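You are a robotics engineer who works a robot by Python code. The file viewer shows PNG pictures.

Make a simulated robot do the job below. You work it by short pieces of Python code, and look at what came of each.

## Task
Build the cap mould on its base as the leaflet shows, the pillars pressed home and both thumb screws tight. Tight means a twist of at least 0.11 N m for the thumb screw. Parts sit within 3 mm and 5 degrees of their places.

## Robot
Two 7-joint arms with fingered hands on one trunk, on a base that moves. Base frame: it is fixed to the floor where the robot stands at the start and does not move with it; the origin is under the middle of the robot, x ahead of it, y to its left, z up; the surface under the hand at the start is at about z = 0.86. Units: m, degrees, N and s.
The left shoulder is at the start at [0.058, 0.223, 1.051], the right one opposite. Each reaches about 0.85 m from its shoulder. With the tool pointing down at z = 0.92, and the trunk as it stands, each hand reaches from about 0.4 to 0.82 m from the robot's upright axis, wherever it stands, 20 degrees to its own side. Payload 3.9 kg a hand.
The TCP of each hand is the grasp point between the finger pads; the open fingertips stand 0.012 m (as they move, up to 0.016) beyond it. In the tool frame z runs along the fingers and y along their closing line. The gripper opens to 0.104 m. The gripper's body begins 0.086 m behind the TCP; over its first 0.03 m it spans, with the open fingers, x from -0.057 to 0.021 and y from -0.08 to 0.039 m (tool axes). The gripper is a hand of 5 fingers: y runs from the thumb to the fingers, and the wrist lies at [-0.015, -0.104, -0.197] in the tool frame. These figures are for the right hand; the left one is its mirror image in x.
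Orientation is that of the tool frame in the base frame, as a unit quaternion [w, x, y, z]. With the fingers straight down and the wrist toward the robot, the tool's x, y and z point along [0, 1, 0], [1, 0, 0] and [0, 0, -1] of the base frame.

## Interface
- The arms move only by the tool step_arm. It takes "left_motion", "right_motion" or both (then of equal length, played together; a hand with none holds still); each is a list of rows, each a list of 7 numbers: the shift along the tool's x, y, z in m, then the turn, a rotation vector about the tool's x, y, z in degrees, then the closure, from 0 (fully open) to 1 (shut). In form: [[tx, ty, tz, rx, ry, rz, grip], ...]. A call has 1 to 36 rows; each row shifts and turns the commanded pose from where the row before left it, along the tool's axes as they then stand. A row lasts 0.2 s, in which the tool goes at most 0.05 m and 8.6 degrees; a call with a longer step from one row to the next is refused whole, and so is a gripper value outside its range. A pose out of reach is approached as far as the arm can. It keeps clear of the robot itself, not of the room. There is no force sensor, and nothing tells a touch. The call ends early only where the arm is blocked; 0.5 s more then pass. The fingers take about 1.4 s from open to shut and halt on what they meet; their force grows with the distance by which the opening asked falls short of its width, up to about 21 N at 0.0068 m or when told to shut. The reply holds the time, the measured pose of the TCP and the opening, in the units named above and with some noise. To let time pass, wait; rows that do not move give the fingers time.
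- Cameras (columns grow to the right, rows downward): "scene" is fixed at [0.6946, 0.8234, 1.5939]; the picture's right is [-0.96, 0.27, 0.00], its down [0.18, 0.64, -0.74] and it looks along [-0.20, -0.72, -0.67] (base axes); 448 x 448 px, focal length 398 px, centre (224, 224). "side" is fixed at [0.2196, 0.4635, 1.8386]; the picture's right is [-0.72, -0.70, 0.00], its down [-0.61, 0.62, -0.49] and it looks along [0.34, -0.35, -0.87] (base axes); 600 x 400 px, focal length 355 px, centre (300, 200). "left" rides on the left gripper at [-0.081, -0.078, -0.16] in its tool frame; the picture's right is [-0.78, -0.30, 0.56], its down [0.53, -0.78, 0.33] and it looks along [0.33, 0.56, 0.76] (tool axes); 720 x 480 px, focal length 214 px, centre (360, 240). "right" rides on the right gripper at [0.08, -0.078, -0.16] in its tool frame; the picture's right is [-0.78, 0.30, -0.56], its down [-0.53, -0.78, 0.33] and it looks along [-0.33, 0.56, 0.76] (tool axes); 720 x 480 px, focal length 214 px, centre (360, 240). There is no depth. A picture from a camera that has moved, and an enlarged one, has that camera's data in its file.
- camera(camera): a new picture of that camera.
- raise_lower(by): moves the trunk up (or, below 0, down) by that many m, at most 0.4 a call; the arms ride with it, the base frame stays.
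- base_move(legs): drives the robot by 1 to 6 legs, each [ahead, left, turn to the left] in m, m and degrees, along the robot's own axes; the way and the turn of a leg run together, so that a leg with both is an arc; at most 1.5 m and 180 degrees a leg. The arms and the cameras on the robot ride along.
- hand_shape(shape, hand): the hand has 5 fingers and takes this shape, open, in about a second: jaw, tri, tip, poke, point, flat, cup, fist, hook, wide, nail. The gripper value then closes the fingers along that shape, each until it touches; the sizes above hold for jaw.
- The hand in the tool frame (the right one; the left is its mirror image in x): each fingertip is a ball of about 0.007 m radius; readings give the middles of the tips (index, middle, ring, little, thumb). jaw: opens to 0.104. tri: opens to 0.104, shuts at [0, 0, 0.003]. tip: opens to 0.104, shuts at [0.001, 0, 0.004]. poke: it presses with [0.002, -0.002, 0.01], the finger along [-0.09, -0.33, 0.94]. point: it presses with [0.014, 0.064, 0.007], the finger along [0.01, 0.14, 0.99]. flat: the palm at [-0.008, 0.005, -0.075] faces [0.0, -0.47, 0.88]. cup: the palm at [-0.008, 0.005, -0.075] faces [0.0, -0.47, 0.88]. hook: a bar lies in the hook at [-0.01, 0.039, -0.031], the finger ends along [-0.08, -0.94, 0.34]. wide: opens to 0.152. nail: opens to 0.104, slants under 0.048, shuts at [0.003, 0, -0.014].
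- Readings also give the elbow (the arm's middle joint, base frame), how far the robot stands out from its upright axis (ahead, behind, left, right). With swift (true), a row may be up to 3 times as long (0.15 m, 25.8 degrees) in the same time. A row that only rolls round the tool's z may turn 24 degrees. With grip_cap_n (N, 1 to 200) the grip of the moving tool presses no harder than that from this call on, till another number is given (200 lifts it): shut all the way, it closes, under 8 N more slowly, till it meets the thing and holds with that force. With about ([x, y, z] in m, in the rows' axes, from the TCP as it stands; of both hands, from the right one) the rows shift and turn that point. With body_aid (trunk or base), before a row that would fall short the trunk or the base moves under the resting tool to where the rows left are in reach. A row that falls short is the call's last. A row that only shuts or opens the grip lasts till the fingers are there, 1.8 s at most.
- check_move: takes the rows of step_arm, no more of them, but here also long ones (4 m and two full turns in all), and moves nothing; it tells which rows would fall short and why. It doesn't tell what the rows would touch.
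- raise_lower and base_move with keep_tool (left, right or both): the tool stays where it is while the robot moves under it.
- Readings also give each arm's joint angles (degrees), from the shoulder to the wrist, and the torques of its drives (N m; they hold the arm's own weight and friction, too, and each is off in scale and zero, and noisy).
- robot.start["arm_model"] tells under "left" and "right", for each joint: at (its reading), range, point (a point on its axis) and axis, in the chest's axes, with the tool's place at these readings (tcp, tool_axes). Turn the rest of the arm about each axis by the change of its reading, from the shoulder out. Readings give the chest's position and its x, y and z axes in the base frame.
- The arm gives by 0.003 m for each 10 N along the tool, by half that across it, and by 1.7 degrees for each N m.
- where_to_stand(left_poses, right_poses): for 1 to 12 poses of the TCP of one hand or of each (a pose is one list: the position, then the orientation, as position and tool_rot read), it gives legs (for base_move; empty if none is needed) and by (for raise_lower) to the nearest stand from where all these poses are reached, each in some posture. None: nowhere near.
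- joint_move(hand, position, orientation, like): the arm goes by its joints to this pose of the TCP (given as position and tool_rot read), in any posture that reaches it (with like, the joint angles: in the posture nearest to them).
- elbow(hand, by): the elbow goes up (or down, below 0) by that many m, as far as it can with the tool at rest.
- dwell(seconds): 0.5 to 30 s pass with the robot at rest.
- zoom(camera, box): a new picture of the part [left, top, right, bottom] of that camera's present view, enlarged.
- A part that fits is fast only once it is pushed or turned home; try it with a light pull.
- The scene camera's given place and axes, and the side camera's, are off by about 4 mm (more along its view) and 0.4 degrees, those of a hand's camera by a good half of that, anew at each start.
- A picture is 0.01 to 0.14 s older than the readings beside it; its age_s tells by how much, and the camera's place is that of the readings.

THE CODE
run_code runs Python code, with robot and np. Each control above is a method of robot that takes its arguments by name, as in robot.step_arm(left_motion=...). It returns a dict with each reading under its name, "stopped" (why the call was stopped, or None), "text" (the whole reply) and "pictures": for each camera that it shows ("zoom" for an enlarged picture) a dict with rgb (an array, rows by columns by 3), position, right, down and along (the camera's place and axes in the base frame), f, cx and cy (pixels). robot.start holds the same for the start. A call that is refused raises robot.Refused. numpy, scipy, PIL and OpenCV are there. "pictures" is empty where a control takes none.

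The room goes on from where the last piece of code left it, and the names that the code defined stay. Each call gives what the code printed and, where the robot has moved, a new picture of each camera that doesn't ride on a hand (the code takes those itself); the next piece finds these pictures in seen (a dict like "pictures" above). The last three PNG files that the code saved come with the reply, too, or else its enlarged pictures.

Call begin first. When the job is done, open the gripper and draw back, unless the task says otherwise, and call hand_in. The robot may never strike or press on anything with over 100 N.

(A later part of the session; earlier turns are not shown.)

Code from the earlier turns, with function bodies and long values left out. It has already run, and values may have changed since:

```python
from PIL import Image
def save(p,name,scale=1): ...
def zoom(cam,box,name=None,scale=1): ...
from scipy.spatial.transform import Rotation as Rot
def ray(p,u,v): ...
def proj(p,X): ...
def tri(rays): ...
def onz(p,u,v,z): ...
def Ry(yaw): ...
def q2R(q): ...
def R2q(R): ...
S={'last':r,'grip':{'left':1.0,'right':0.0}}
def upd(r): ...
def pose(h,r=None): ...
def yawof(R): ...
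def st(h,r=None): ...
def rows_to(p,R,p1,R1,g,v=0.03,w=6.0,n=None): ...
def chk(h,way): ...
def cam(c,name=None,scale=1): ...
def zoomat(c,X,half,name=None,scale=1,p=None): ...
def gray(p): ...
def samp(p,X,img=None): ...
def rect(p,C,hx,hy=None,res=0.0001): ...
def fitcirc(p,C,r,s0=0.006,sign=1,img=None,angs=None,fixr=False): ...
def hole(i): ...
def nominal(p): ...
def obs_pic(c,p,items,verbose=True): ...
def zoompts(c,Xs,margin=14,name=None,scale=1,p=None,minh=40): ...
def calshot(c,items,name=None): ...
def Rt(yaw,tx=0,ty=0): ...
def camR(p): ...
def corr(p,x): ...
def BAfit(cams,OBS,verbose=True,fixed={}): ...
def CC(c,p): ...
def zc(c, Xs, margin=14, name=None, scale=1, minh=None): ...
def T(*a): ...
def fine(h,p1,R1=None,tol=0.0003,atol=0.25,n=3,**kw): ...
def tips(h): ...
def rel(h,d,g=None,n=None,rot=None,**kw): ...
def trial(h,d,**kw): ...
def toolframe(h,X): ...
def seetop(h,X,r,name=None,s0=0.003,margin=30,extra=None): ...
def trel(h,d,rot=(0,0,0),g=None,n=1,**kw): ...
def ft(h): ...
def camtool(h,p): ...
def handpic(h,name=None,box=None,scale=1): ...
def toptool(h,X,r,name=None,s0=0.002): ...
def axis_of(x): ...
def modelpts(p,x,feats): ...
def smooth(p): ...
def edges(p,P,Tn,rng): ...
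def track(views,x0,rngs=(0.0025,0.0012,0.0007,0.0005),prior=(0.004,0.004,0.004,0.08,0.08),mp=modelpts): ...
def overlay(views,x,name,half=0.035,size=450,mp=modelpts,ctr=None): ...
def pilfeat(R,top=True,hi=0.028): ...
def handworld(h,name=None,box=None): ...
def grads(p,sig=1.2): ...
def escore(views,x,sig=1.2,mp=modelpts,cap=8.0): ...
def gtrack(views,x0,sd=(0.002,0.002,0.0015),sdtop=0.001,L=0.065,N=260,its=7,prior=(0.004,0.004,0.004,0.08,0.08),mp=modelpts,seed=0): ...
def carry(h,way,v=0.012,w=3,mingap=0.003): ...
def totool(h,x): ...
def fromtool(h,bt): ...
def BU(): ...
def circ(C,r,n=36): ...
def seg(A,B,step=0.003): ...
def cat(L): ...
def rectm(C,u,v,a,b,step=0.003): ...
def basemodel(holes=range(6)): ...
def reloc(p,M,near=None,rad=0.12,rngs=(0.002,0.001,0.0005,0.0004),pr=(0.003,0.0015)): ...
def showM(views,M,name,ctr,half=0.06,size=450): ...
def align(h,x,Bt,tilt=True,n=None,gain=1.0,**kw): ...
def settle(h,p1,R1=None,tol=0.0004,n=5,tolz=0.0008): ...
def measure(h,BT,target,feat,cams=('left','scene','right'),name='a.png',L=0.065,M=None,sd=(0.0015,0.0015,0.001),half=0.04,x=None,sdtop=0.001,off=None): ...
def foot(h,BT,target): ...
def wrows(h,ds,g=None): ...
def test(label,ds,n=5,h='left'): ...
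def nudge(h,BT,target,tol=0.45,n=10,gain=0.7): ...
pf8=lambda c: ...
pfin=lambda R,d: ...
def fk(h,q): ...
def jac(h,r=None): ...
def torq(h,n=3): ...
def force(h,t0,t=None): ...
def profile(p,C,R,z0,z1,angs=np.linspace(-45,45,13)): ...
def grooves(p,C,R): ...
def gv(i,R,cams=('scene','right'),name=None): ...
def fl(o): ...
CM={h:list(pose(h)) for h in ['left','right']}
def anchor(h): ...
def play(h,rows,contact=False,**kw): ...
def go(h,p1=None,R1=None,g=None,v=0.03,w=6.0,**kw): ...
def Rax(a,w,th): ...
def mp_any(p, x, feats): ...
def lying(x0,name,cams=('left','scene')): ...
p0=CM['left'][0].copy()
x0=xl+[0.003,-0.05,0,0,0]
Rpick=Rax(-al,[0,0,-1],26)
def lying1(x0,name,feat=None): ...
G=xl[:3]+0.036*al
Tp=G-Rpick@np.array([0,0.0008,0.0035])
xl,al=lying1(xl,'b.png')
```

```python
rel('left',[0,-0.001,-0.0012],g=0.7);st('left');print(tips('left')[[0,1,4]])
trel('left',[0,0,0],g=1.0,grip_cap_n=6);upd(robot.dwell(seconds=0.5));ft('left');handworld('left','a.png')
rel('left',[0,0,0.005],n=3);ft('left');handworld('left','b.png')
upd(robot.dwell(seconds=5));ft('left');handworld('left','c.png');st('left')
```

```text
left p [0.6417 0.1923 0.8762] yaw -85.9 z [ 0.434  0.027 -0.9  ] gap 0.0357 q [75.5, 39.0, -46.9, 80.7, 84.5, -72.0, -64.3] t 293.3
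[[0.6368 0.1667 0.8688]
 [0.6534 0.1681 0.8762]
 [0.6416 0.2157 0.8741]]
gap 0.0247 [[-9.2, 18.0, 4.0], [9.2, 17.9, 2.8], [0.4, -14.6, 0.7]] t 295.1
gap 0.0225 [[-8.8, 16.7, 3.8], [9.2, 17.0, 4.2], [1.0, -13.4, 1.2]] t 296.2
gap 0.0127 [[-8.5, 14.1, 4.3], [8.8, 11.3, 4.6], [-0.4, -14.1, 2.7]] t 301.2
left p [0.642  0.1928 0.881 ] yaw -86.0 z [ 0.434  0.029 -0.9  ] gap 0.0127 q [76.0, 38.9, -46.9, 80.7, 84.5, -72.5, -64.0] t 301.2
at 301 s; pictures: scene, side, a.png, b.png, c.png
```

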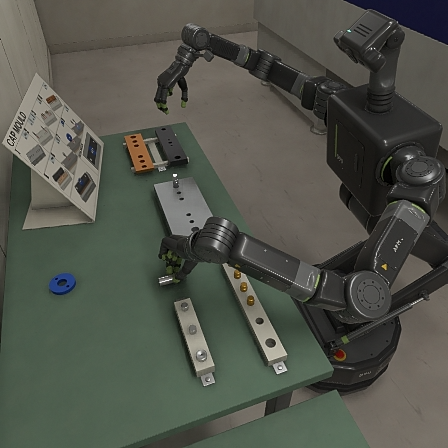

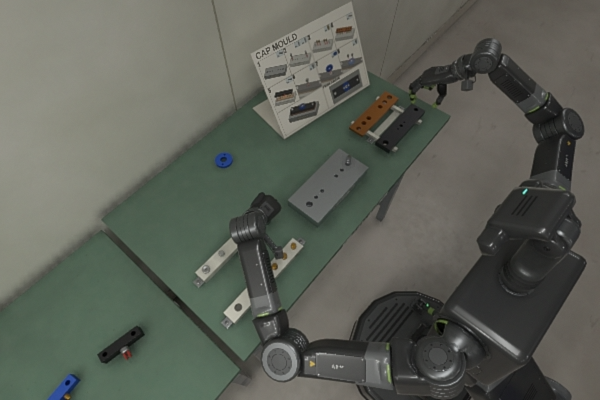

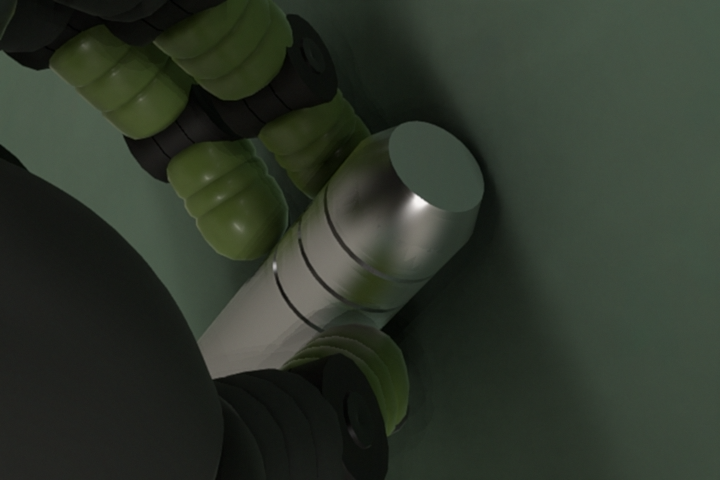

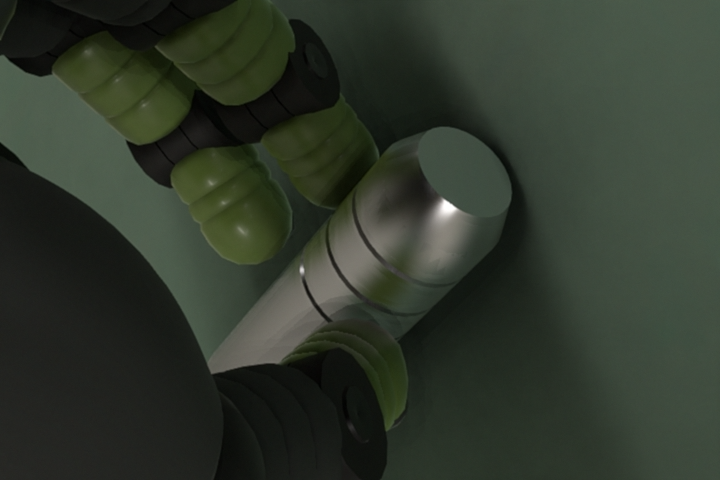

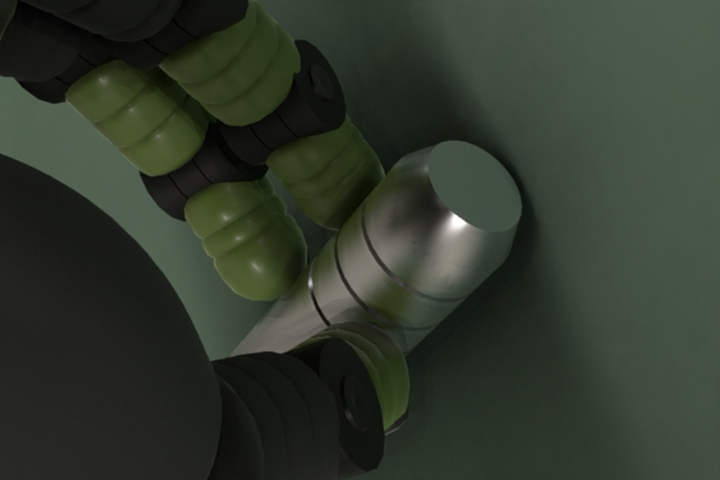

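```python
trel('left',[0,0,0],g=0.66);upd(robot.dwell(seconds=1));ft('left');t0=torq('left',2)
xl,al=lying1(np.array([0.6784,0.1969,0.87,0,-0.07]),'a.png')
for i in range(3):
    rel('left',[0,0,-0.002],contact=True);t=torq('left',1);print(pose('left')[0],force('left',t0,t).round(1),tips('left')[[0,1,4],2])
vs=zc('scene',[[0.64,0.195,0.88]],name='b.png',scale=2);handworld('left','c.png')
```

```text
gap 0.0354 [[-7.6, 25.9, 4.2], [7.9, 24.7, 3.9], [-0.1, -25.6, 2.7]] t 303.8
foot [0.6789 0.1955 0.8694] top [0.6141 0.1907 0.8694] ['122/172'] grip pt in tool [-2.3  0.5 11. ]
[0.6408 0.1937 0.8777] [-0.2  0.4  0.4] [0.8707 0.8777 0.8752]
[0.6404 0.1932 0.8756] [ 0.2 -0.4 -0.4] [0.8686 0.8756 0.8731]
[0.6407 0.1915 0.8764] [-0.2  0.5 -3.4] [0.8691 0.8764 0.8738]
at 308 s; pictures: scene, side, a.png, b.png, c.png
```

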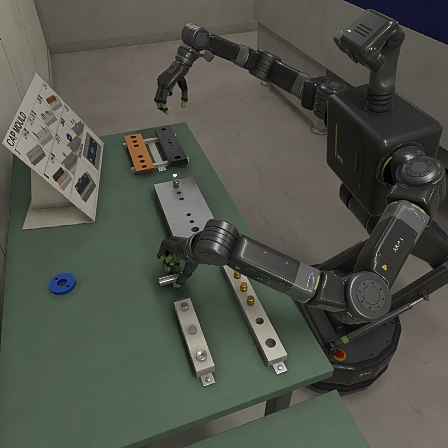

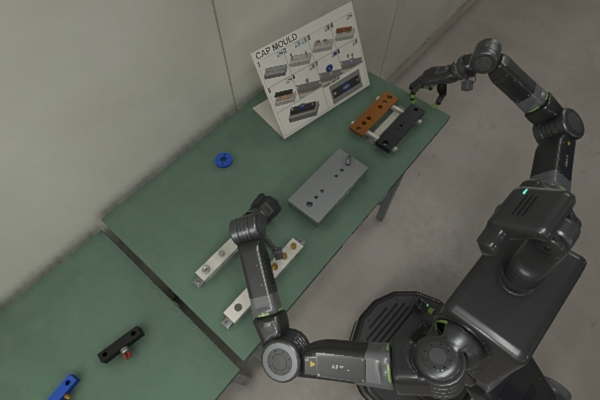

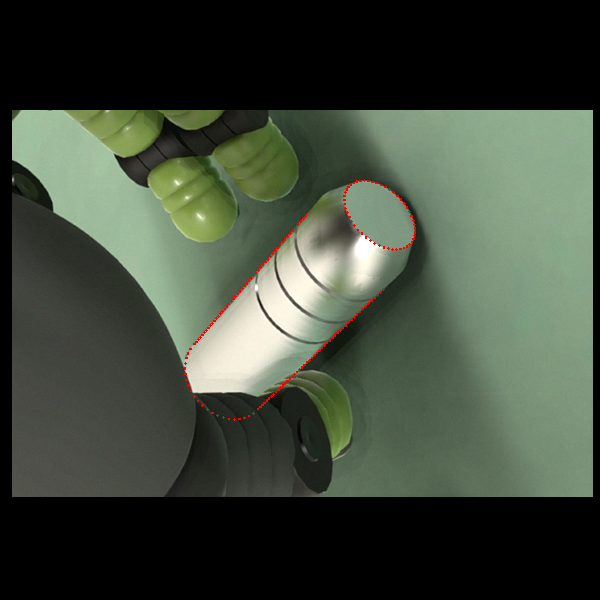

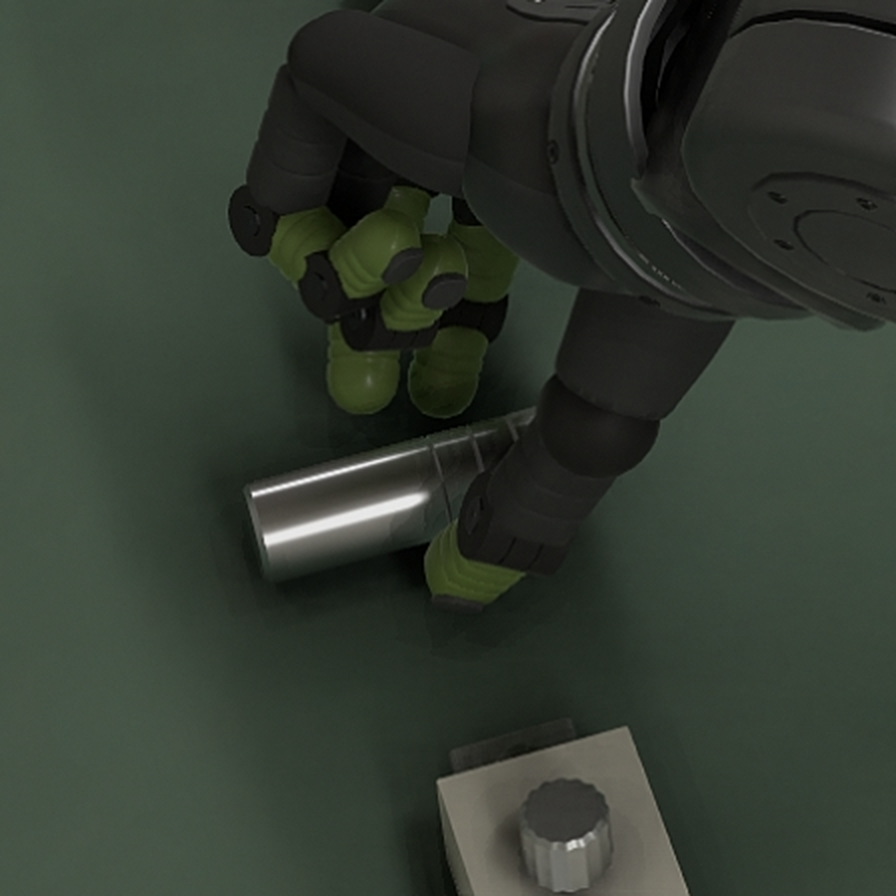

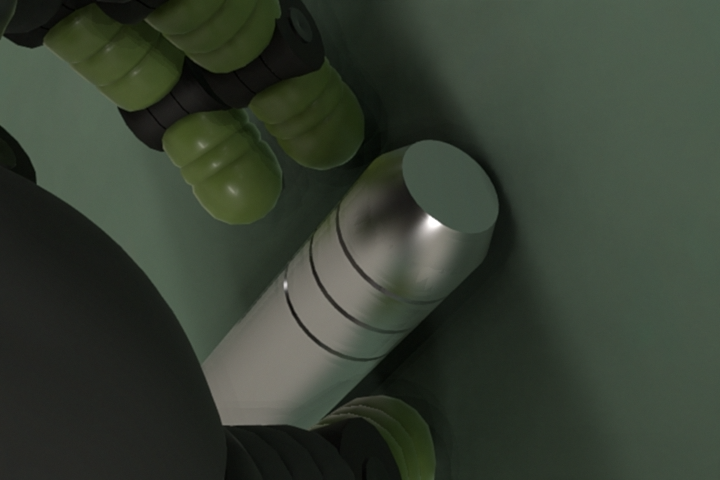

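```python
rel('left',[0,0.002,0.0028],rot=[-2.5,0,0],contact=True);t=torq('left',1);print(pose('left')[0],force('left',t0,t).round(1),tips('left')[[0,1,4]])
def grip(h,cap,n=6):
    trel(h,[0,0,0],g=1.0,grip_cap_n=cap,contact=True);g0=S['last'][h+'_finger_gap'];L=[g0]
    for i in range(n):
        upd(robot.dwell(seconds=1));g=S['last'][h+'_finger_gap'];L.append(g)
        if abs(g-g0)<0.0004 and i>0:break
        g0=g
    print('gaps',L);ft(h)
grip('left',6);print(tips('left')[[0,1,4]]);handworld('left','a.png')
```

```text
[0.6415 0.1953 0.8771] [-0.3 -0.2  0.3] [[0.637  0.1702 0.8708]
 [0.652  0.1713 0.878 ]
 [0.6408 0.2208 0.8736]]
gaps [0.0139, 0.0126, 0.0123]
gap 0.0123 [[-9.9, 14.1, 3.9], [9.5, 12.3, 4.6], [1.0, -16.5, 3.2]] t 313.0
[[0.6346 0.1792 0.87  ]
 [0.6522 0.1826 0.8776]
 [0.6419 0.2106 0.8741]]
at 313 s; pictures: scene, side, a.png
```

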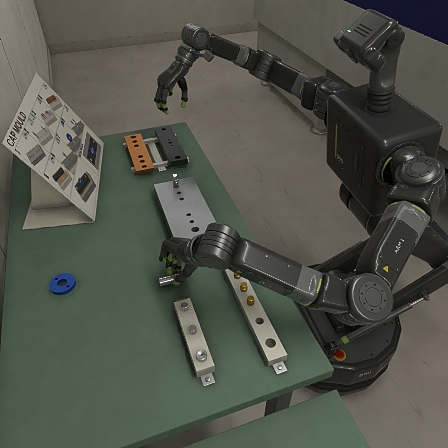

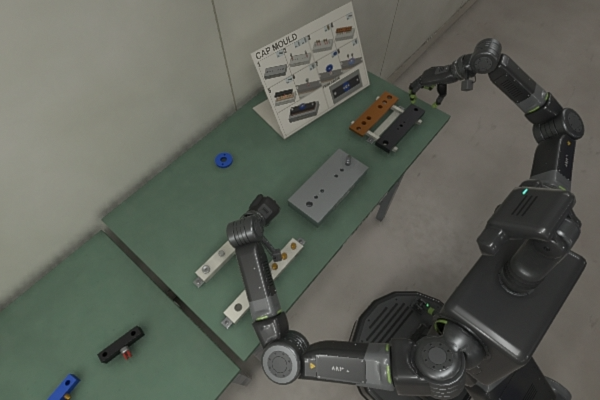

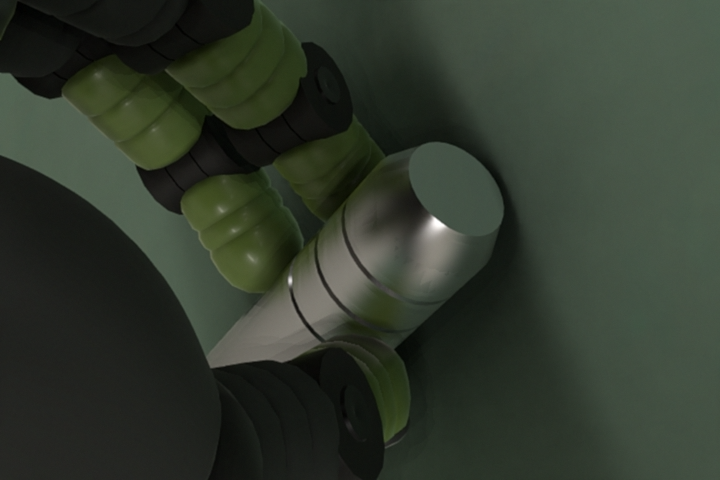

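```python
def strip(imgs,name,scale=1):
    Image.fromarray(np.hstack([i['rgb'] for i in imgs])).save(name)
BX=[330,235,420,295]
ims=[zoom('left',BX)]
rel('left',[0,0,0.005],n=3,contact=True);ft('left');ims.append(zoom('left',BX));st('left')
strip(ims,'a.png');ims=[]
for i in range(2):
    upd(robot.dwell(seconds=4));ft('left');ims.append(zoom('left',BX))
strip(ims,'b.png')
```

```text
gap 0.0118 [[-9.9, 14.1, 3.9], [9.5, 12.3, 4.6], [0.9, -15.5, 3.2]] t 314.1
left p [0.6418 0.1945 0.8827] yaw -86.0 z [ 0.432 -0.005 -0.902] gap 0.0118 q [75.0, 39.4, -45.4, 80.2, 86.3, -71.9, -65.1] t 314.1
gap 0.0111 [[-8.8, 12.9, 4.0], [9.5, 12.3, 4.6], [0.6, -14.7, 3.3]] t 318.1
gap 0.0114 [[-8.8, 13.1, 4.3], [9.5, 12.3, 4.6], [0.6, -14.7, 3.3]] t 322.1
at 322 s; pictures: scene, side, a.png, b.png
```

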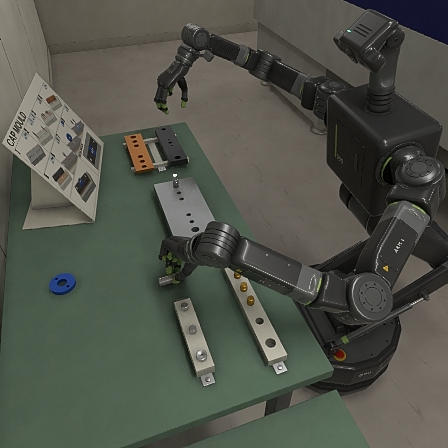

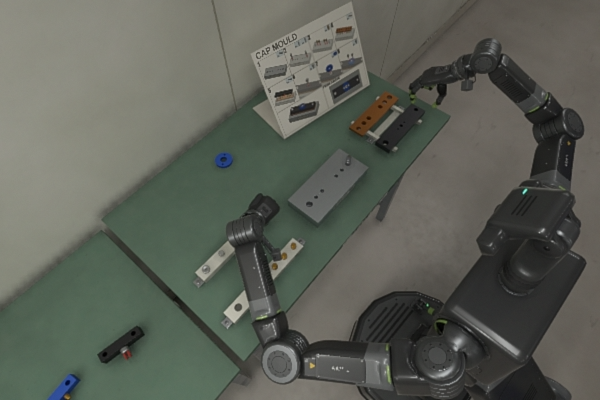

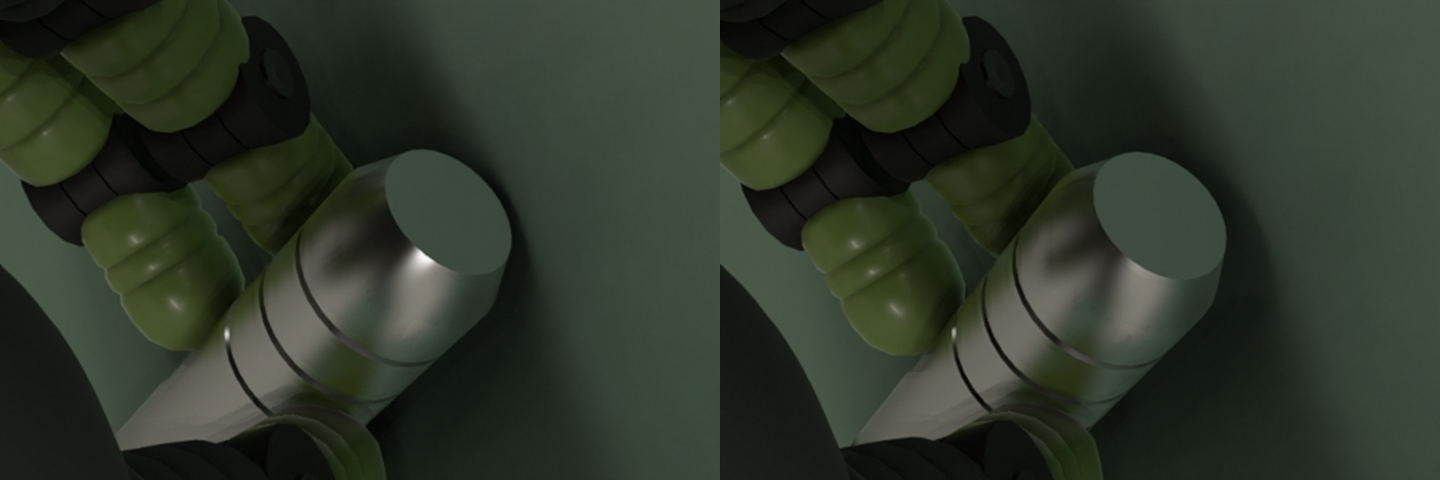

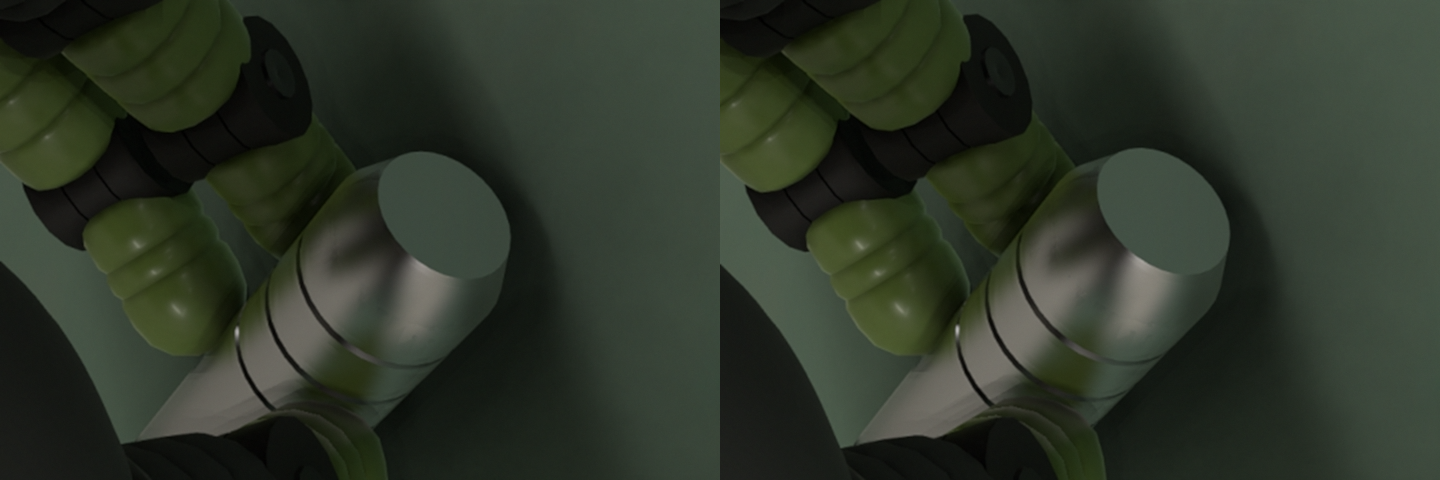

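```python
def frame_for(a):
    a=np.array(a,float)/np.linalg.norm(a);rv=np.cross([0,0,1.0],a);s=np.linalg.norm(rv)
    return Rot.from_rotvec(rv/s*np.arctan2(s,a[2]) if s>1e-9 else [0,0,0]).as_matrix()
def anytrack(views,B,a,**kw):
    Q=frame_for(a)
    def mp(p,x,feats):
        P,Tn=modelpts(dict(position=Q.T@p['position']),np.array([*(Q.T@x[:3]),x[3],x[4]]),feats);return P@Q.T,Tn@Q.T
    x,q=track(views,np.array([*B,0,0]),mp=mp,**kw);return x[:3],Q@axis_of(x),q,(x,mp)
def held(B,a,name,cams=('left','scene'),R=0.0099,rngs=(0.004,0.002,0.001,0.0005)):
    views=[]
    for c in cams:
        v=zc(c,[B,B+0.065*a],margin=25 if c in('left','right') else 10)
        views.append((v,[('sil',0.02,0.053,R),('arc',0.065,0.0075,0,353)] if c=='left' else [('sil',0.002,0.03,R),('arc',0.001,R,-80,80)]))
    B,a,q,(x,mp)=anytrack(views,B,a,rngs=rngs);overlay(views,x,name,0.05,600,mp=mp)
    p,Rh=pose('left');bt=Rh.T@(B-p);at=Rh.T@a
    print('foot',B,'axis',a.round(3),q,'tool foot',(bt*1e3).round(1),'tool axis',at.round(3),'theta %.1f'%np.degrees(np.arcsin(-at[2])))
    tp=np.array(S['last']['left_fingertips'])[[0,1,4]]-bt;w=np.cross(at,[0,1,0]);w/=np.linalg.norm(w)
    print(' tips along',(tp@at*1e3).round(1),'across',(tp@w*1e3).round(1),'radial',(np.linalg.norm(tp-np.outer(tp@at,at),axis=1)*1e3).round(1))
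    return B,a,(bt,at)
B,a,BT=held(np.array([0.678,0.1965,0.872]),np.array([-0.99,-0.075,0.1]),'a.png')
```

```text
foot [0.68   0.1915 0.8702] axis [-0.998  0.043  0.05 ] ['45/116', '24/76'] tool foot [28.5  4.8 28. ] tool axis [-0.872 -0.11  -0.477] theta 28.5
 tips along [43.  27.  38.3] across [ 2.9 11.4  8.2] radial [13.4 15.5 17.5]
at 322 s; pictures: a.png
```

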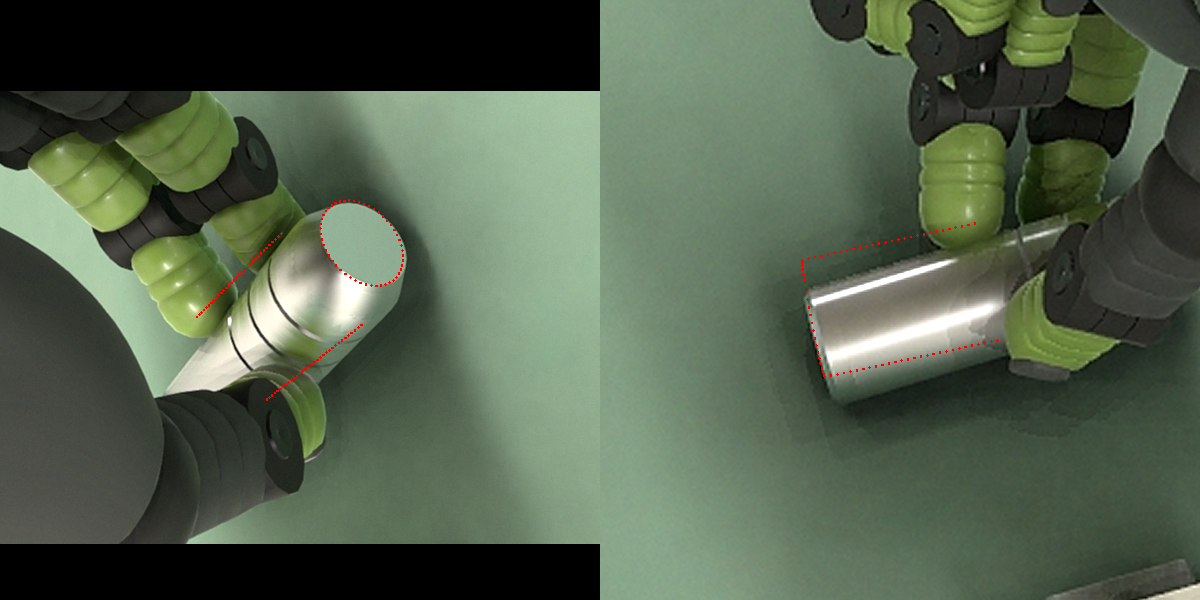

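```python
def rotcam(p,Q):
    q=dict(p)
    for k in['position','right','down','along']:q[k]=Q.T@p[k]
    return q
def report(B,a,q):
    p,Rh=pose('left');bt=Rh.T@(B-p);at=Rh.T@a
    print('foot',B,'axis',a.round(3),q,'tool foot',(bt*1e3).round(1),'tool axis',at.round(3),'theta %.1f'%np.degrees(np.arcsin(-at[2])))
    tp=np.array(S['last']['left_fingertips'])[[0,1,4]]-bt;w=np.cross(at,[0,1,0]);w/=np.linalg.norm(w)
    print(' tips along',(tp@at*1e3).round(1),'across',(tp@w*1e3).round(1),'radial',(np.linalg.norm(tp-np.outer(tp@at,at),axis=1)*1e3).round(1))
    return bt,at
def held(B,a,name,cams=('left','scene'),R=0.0099,sd=0.003):
    views=[];Q=frame_for(a)
    for c in cams:
        v=zc(c,[B,B+0.065*a],margin=25 if c in('left','right') else 10)
        views.append((rotcam(v,Q),[('sil',0.015,0.053,R),('arc',0.065,0.0075,0,353)] if c=='left' else [('sil',0.002,0.03,R),('arc',0.001,R,-80,80)]))
    x,q=gtrack(views,np.array([*(Q.T@B),0,0]),sd=(sd,sd,0.002),sdtop=sd*0.7,N=300,its=9);overlay(views,x,name,0.05,600)
    B=Q@x[:3];a=Q@axis_of(x)
    return B,a,report(B,a,q)
B,a,BT=held(np.array([0.678,0.1965,0.872]),np.array([-0.99,-0.075,0.06]),'a.png')
```

```text
foot [0.68   0.1956 0.8669] axis [-0.995 -0.019  0.094] ['72/126', '56/76'] tool foot [27.5  0.6 30.9] tool axis [-0.855 -0.046 -0.516] theta 31.1
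 tips along [44.2 28.4 37.9] across [ 4.  13.2  9.8] radial [15.1 18.5 16.7]
at 322 s; pictures: a.png
```

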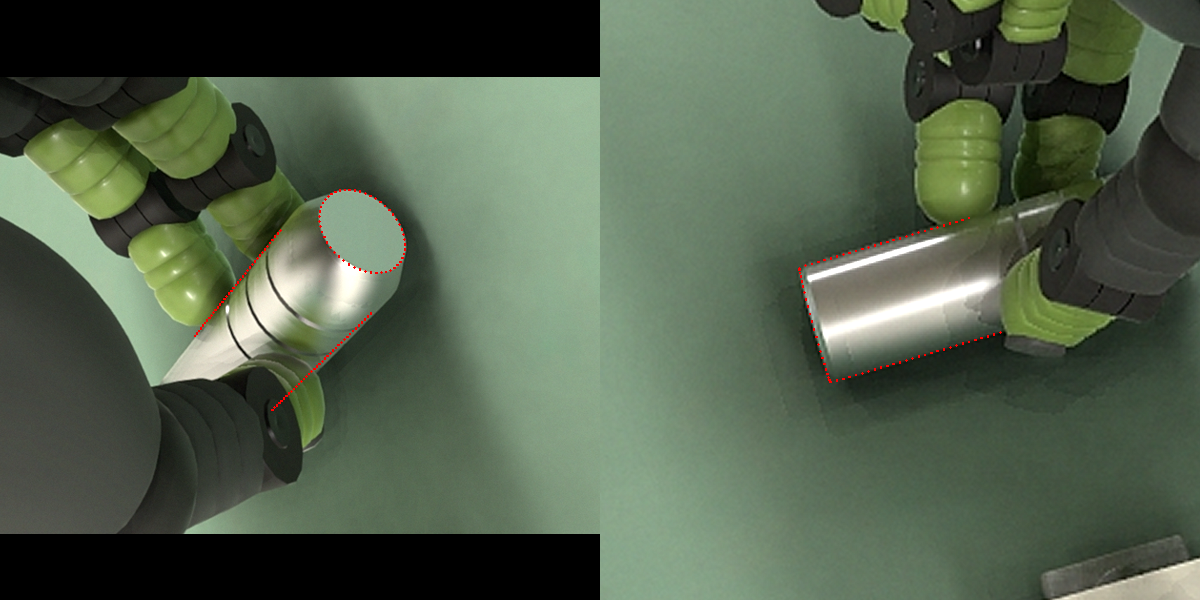

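```python
rel('left',[0,0,-0.003],n=2,contact=True);upd(robot.dwell(seconds=0.5))
trel('left',[0,0,0],g=0.66,contact=True);upd(robot.dwell(seconds=1))
rel('left',[0,0,0.05],n=6);anchor('left')
upd(robot.hand_shape(shape='tip',hand='left'));S['grip']['left']=0.0
trel('left',[0,0,0],g=0.62)
def lying2(x0,name):
    # scene + left, pillar on the table
    Q=np.array([[0,0,-1],[0,1,0],[1,0,0.]]);a=Q@axis_of(x0);out=[];vv=[]
    for c in ['left','scene']:
        v=zc(c,[x0[:3],x0[:3]+0.065*a],margin=25 if c=='left' else 10)
        f=[('sil',0.002,0.053,0.01),('arc',0.001,0.01,-80,80),('arc',0.065,0.0075,0,353)] if c=='left' else [('sil',0.002,0.05,0.01),('arc',0.001,0.01,-80,80)]
        def mp(p,x,feats): return mp_any(p,np.array([x[0],x[1],0.8704,0,x[4]]),feats)
        best=None
        for dy in np.arange(-0.004,0.0041,0.002):
          for dx in [-0.002,0,0.002]:
            x,q=track([(v,f)],x0+[dx,dy,0,0,0],mp=mp,rngs=(0.002,0.001,0.0005),prior=(0.03,0.03,0.001,0.01,0.3));s=escore([(v,f)],x,mp=mp)
            if best is None or s>best[0]:best=(s,x,q)
        s,x,q=best;x[2]=0.8704;x[3]=0;a=Q@axis_of(x);print(c,'foot',x[:3],'top',x[:3]+0.065*a,q);out.append((x,a));overlay([(v,f)],x,'_t.png',0.05,600,mp=mp_any);vv.append(np.array(Image.open('_t.png')))
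    import os;os.remove('_t.png');Image.fromarray(np.hstack(vv)).save(name);return out
(xl,al),(xs_,as_)=lying2(np.array([0.6784,0.1969,0.8704,0,-0.07]),'a.png');st('left')
```

```text
left foot [0.679  0.1973 0.8704] top [0.614  0.1957 0.8704] ['147/172']
scene foot [0.6798 0.198  0.8704] top [0.6148 0.1965 0.8704] ['70/118']
left p [0.6412 0.1956 0.9293] yaw -85.9 z [ 0.433 -0.004 -0.901] gap 0.0372 q [80.2, 38.5, -44.4, 79.1, 87.1, -76.6, -63.0] t 331.0
at 331 s; pictures: scene, side, a.png
```

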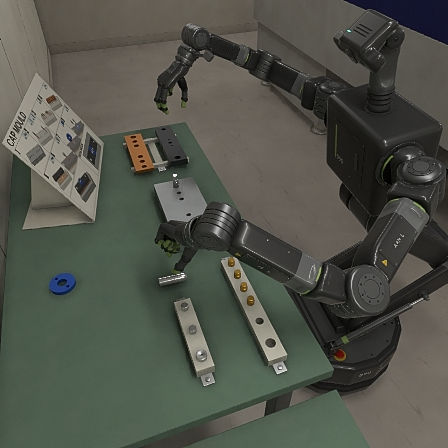

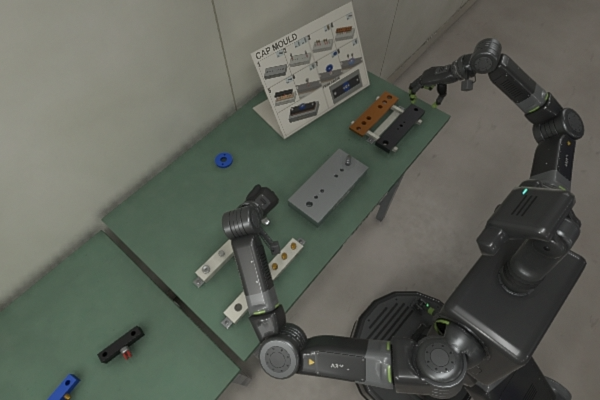

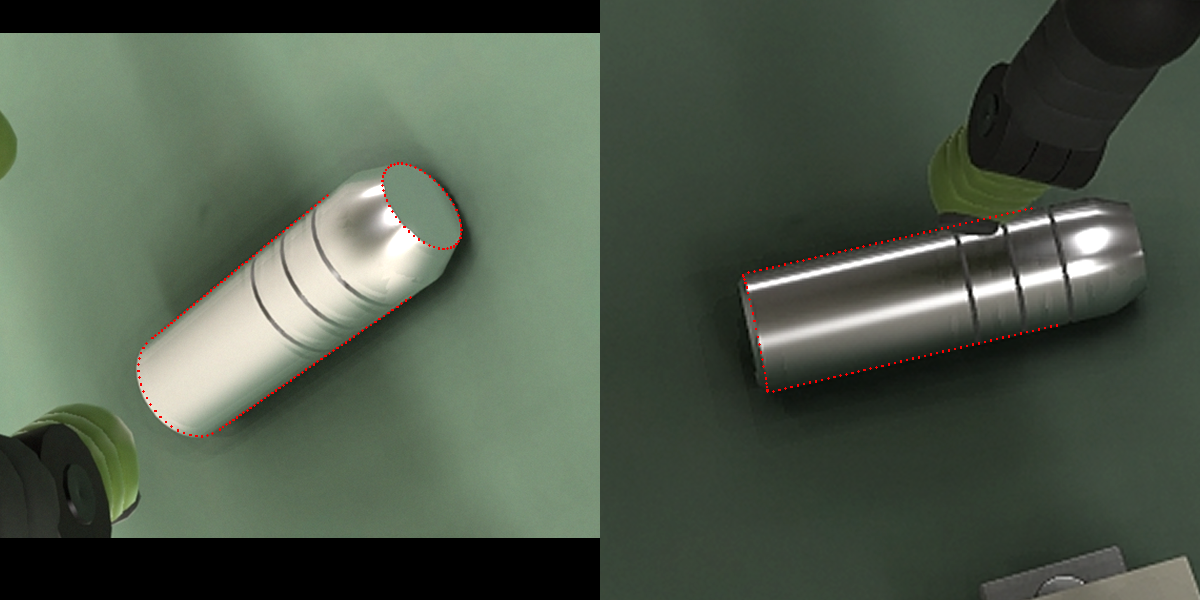

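```python
Rpick=Rax(-al,[0,0,-1],33)
G=xl[:3]+0.047*al;G[2]=0.8700
Tp=G-Rpick@np.array([0,-0.0005,0.0033])
go('left',Tp+[0,0,0.02],Rpick,v=0.01,g=0.68);go('left',Tp+[0,0,0.003],Rpick,v=0.005);t0=torq('left',2);print(pose('left')[0],tips('left')[[0,4]])
for i in range(3):
    rel('left',[0,0,-0.0018],contact=True);t=torq('left',1);F=force('left',t0,t);print(pose('left')[0],F.round(1),tips('left')[[0,4]].tolist())
    if F[2]<-2:break
vs=zc('scene',[[0.64,0.195,0.88]],name='b.png',scale=2);handworld('left','c.png')
```

```text
[0.6295 0.1948 0.875 ] [[0.6328 0.171  0.8711]
 [0.6308 0.2195 0.8728]]
[0.6296 0.1943 0.8737] [-0.1 -0.1 -0.2] [[0.6329377356831101, 0.17048597719851802, 0.8698190415461912], [0.6308786976949655, 0.21904710094158308, 0.8715329911878379]]
[0.6305 0.1963 0.8727] [ 0.1 -0.1 -0.8] [[0.6326259378601148, 0.17335122227896885, 0.869360241127621], [0.6309211128090678, 0.2208219527479414, 0.8702107235127915]]
[0.6307 0.1938 0.8713] [-0.2 -0.  -3.3] [[0.6328278626477223, 0.1708438971158222, 0.8680122133701419], [0.6334094788275245, 0.21978298130060564, 0.8690788725350457]]
at 337 s; pictures: scene, side, b.png, c.png
```

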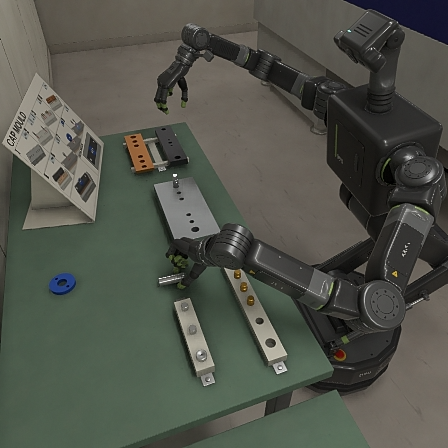

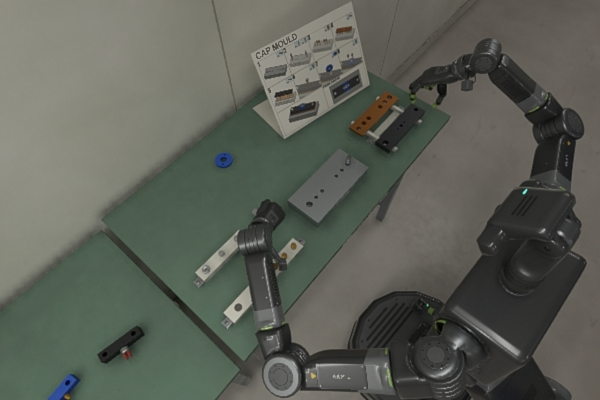

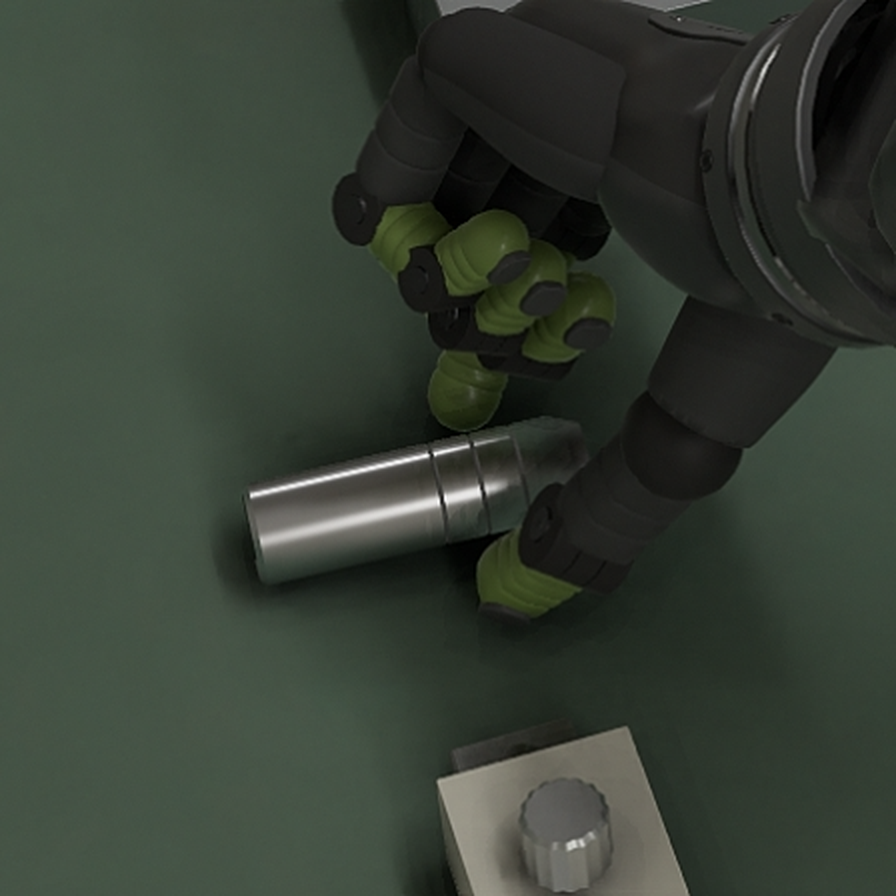

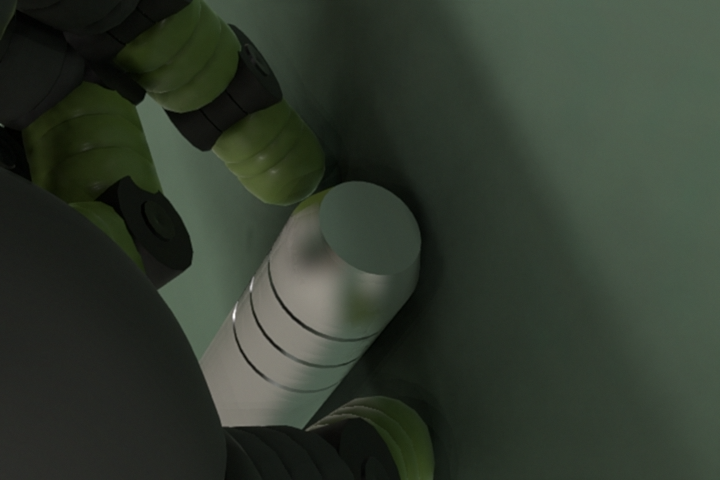

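```python
rel('left',[0,0.0008,0.0026],contact=True);t=torq('left',1);print(pose('left')[0],force('left',t0,t).round(1),tips('left')[[0,4]])
grip('left',6);print(tips('left')[[0,4]]);ims=[zoom('left',BX)]
anchor('left')
Pv=xl[:3].copy();Pv[2]=0.8604;Pv+=0.001*al   # rolling edge of the foot
p00,R00=CM['left'][0].copy(),CM['left'][1].copy()
axp=np.cross(al,[0,0,1.0]);axp/=np.linalg.norm(axp)
def tipose(phi,psi,lift=0.0):
    Qp=Rot.from_rotvec(axp*np.radians(phi)).as_matrix();Qz=Rot.from_euler('z',psi,degrees=True).as_matrix()
    return Pv+Qz@Qp@(p00-Pv)+[0,0,lift],Qz@Qp@R00
go('left',*tipose(12,0),v=0.003,w=2.5);ft('left');upd(robot.dwell(seconds=3));ft('left');ims.append(zoom('left',BX));strip(ims,'a.png')
vs=zc('scene',[[0.64,0.195,0.88]],name='b.png',scale=1.5)
```

```text
[0.6317 0.196  0.8728] [-0.2 -0.2 -0.9] [[0.6337 0.1718 0.8696]
 [0.6314 0.2213 0.8691]]
gaps [0.0167, 0.0166, 0.0166]
gap 0.0166 [[0.4, 13.9, 4.0], [8.5, -1.7, -59.1], [0.2, -15.9, 3.0]] t 342.5
[[0.6347 0.1819 0.8694]
 [0.6331 0.2116 0.8701]]
gap 0.0163 [[0.4, 13.9, 4.0], [8.5, -1.7, -59.1], [-1.1, -16.2, 3.2]] t 343.9
gap 0.0166 [[0.4, 13.9, 4.0], [8.5, -1.7, -59.1], [-1.1, -16.2, 3.2]] t 346.9
at 347 s; pictures: scene, side, a.png, b.png
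```

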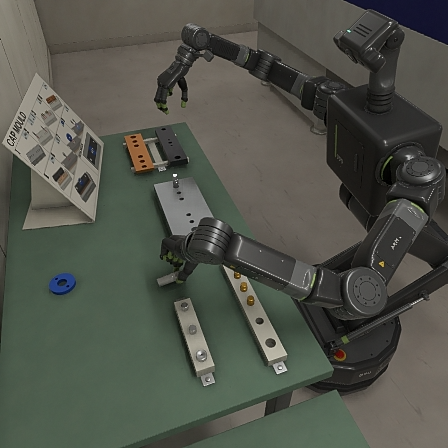

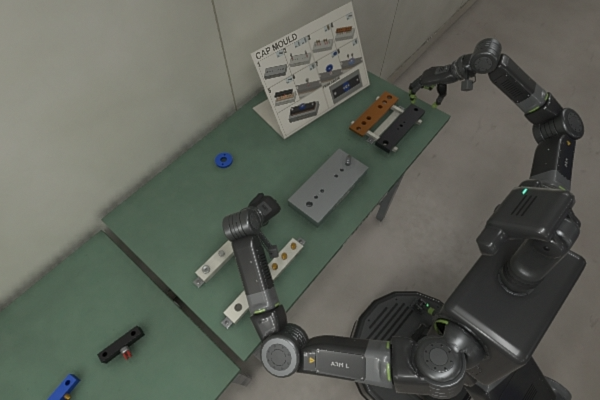

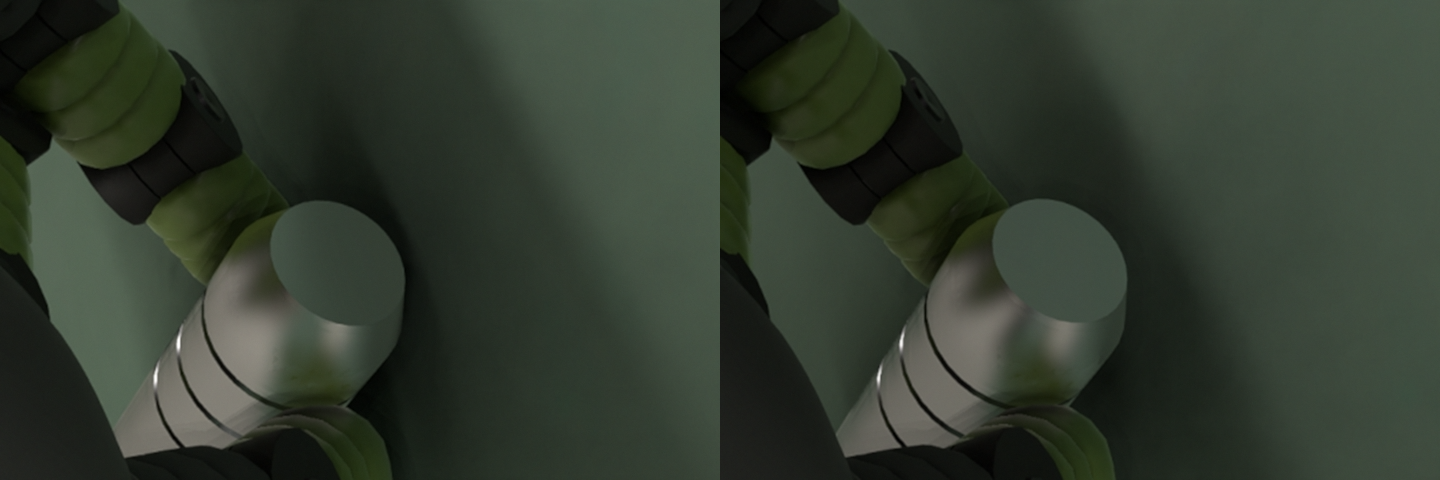

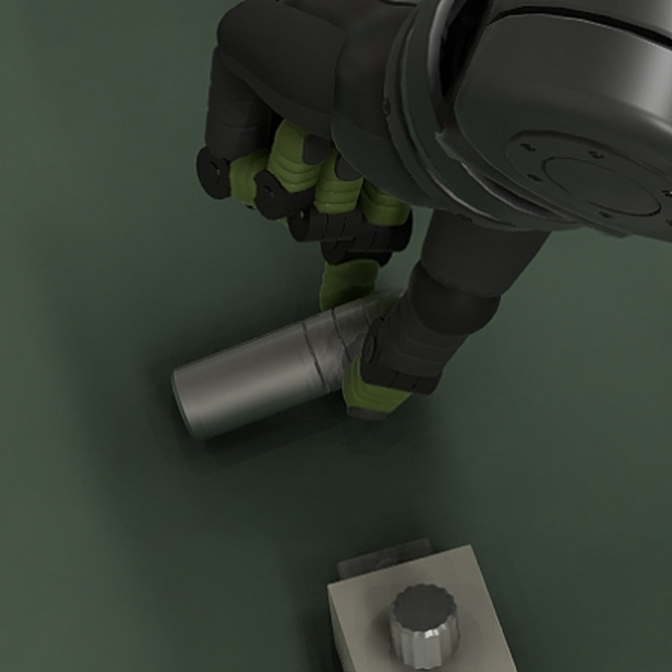

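```python
dirn=Rot.from_euler('z',75,degrees=True).apply(al)
way=[tipose(30,0),tipose(45,10),tipose(45,40),tipose(45,75)]
fin=[(tipose(ph,75)[0]+0.045*dirn,tipose(ph,75)[1]) for ph in [45,60,75,90]]
chk('left',way+fin)
ok=carry('left',way,v=0.003,w=3,mingap=0.013)
st('left');strip([ims[0],zoom('left',BX)],'a.png')
vs=zc('scene',[[0.67,0.18,0.89]],name='b.png',scale=1.5)
```

```text
every row is in reach
left fingertips at the last pose, as now bent (base frame): [[0.683, 0.158, 0.904], [0.681, 0.218, 0.931], [0.681, 0.232, 0.921], [0.683, 0.244, 0.914], [0.654, 0.166, 0.906]]
gap 0.0167 [[0.4, 13.9, 4.0], [8.5, -1.7, -59.1], [-1.1, -16.2, 3.2]] t 348.5
gap 0.0179 [[1.1, 15.8, 3.8], [8.5, -1.7, -59.1], [-0.7, -14.7, 1.5]] t 351.1
gap 0.0152 [[1.1, 15.8, 3.8], [8.5, -1.7, -59.1], [-0.3, -15.6, 2.9]] t 354.4
gap 0.0169 [[1.1, 15.8, 3.8], [8.5, -1.7, -59.1], [-0.8, -14.7, 2.4]] t 357.2
left p [0.6701 0.1755 0.9023] yaw -13.8 z [-0.042 -0.197 -0.979] gap 0.0169 q [83.4, 33.5, -52.6, 75.1, 65.7, -73.7, 22.7] t 357.2
at 357 s; pictures: scene, side, a.png, b.png
```

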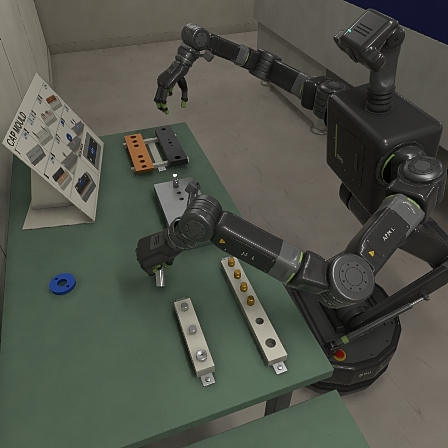

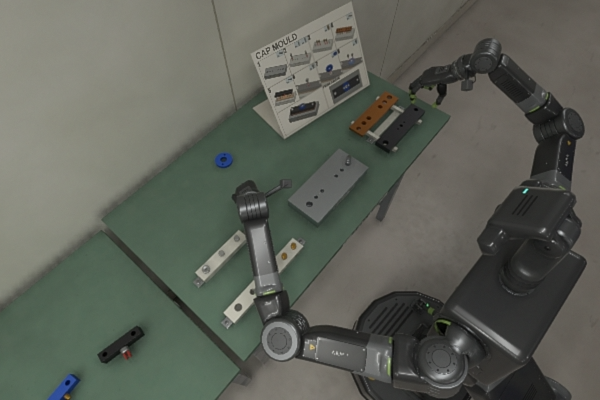

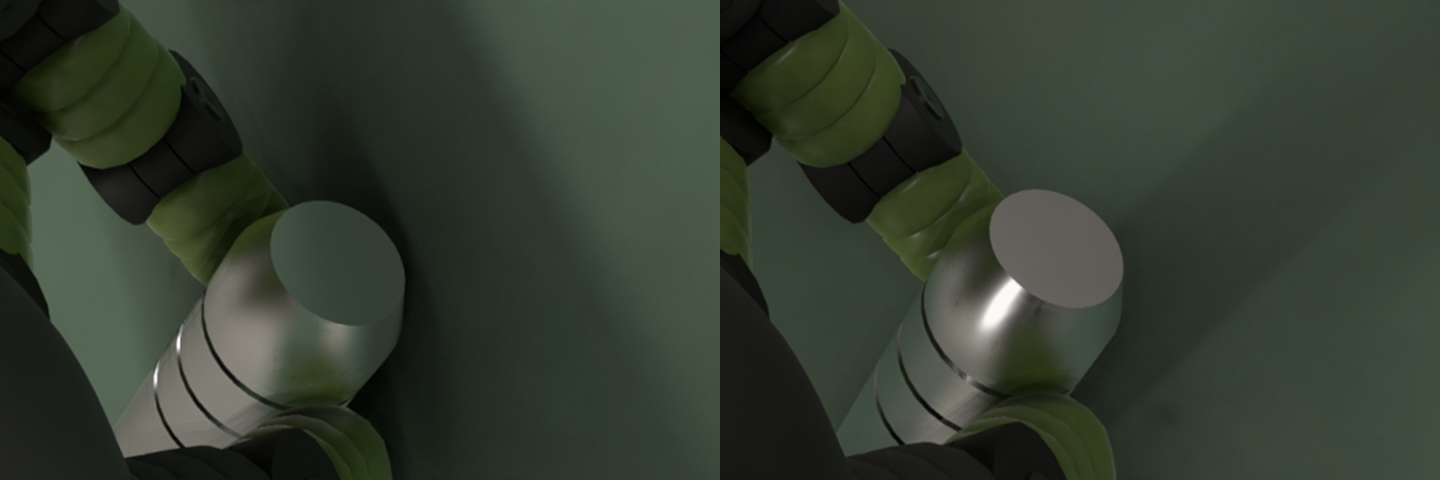

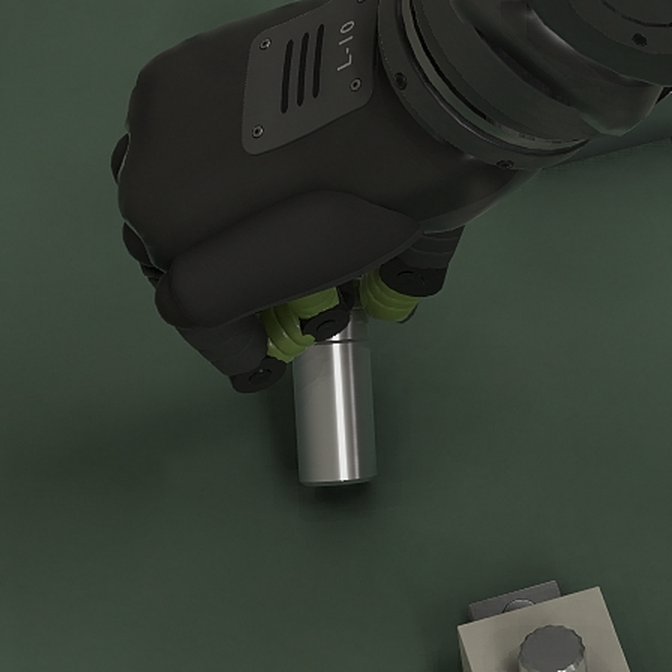

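```python
go('right',[0.52,-0.28,1.03],Rt(40,10,0));go('right',[0.56,-0.10,1.0],Rt(50,20,0))
ok=carry('left',fin[:3],v=0.004,w=3,mingap=0.013)
st('left')
vr=zc('right',[[0.669,0.159,0.86],[0.669,0.159,0.93]],margin=25,name='a.png');handworld('left','b.png')
```

```text
gap 0.0149 [[1.1, 15.8, 3.8], [8.5, -1.7, -59.1], [0.2, -16.4, 2.8]] t 363.8
gap 0.0149 [[1.1, 15.8, 3.8], [8.5, -1.7, -59.1], [-0.9, -16.1, 2.9]] t 365.2
gap 0.0149 [[0.1, 13.8, 3.9], [8.5, -1.7, -59.1], [-0.9, -16.1, 2.9]] t 366.7
left p [0.6673 0.1553 0.9095] yaw -13.4 z [-0.16  -0.655 -0.739] gap 0.0149 q [74.9, 32.8, -39.7, 66.9, 86.4, -68.1, 19.0] t 366.7
at 367 s; pictures: scene, side, a.png, b.png
```

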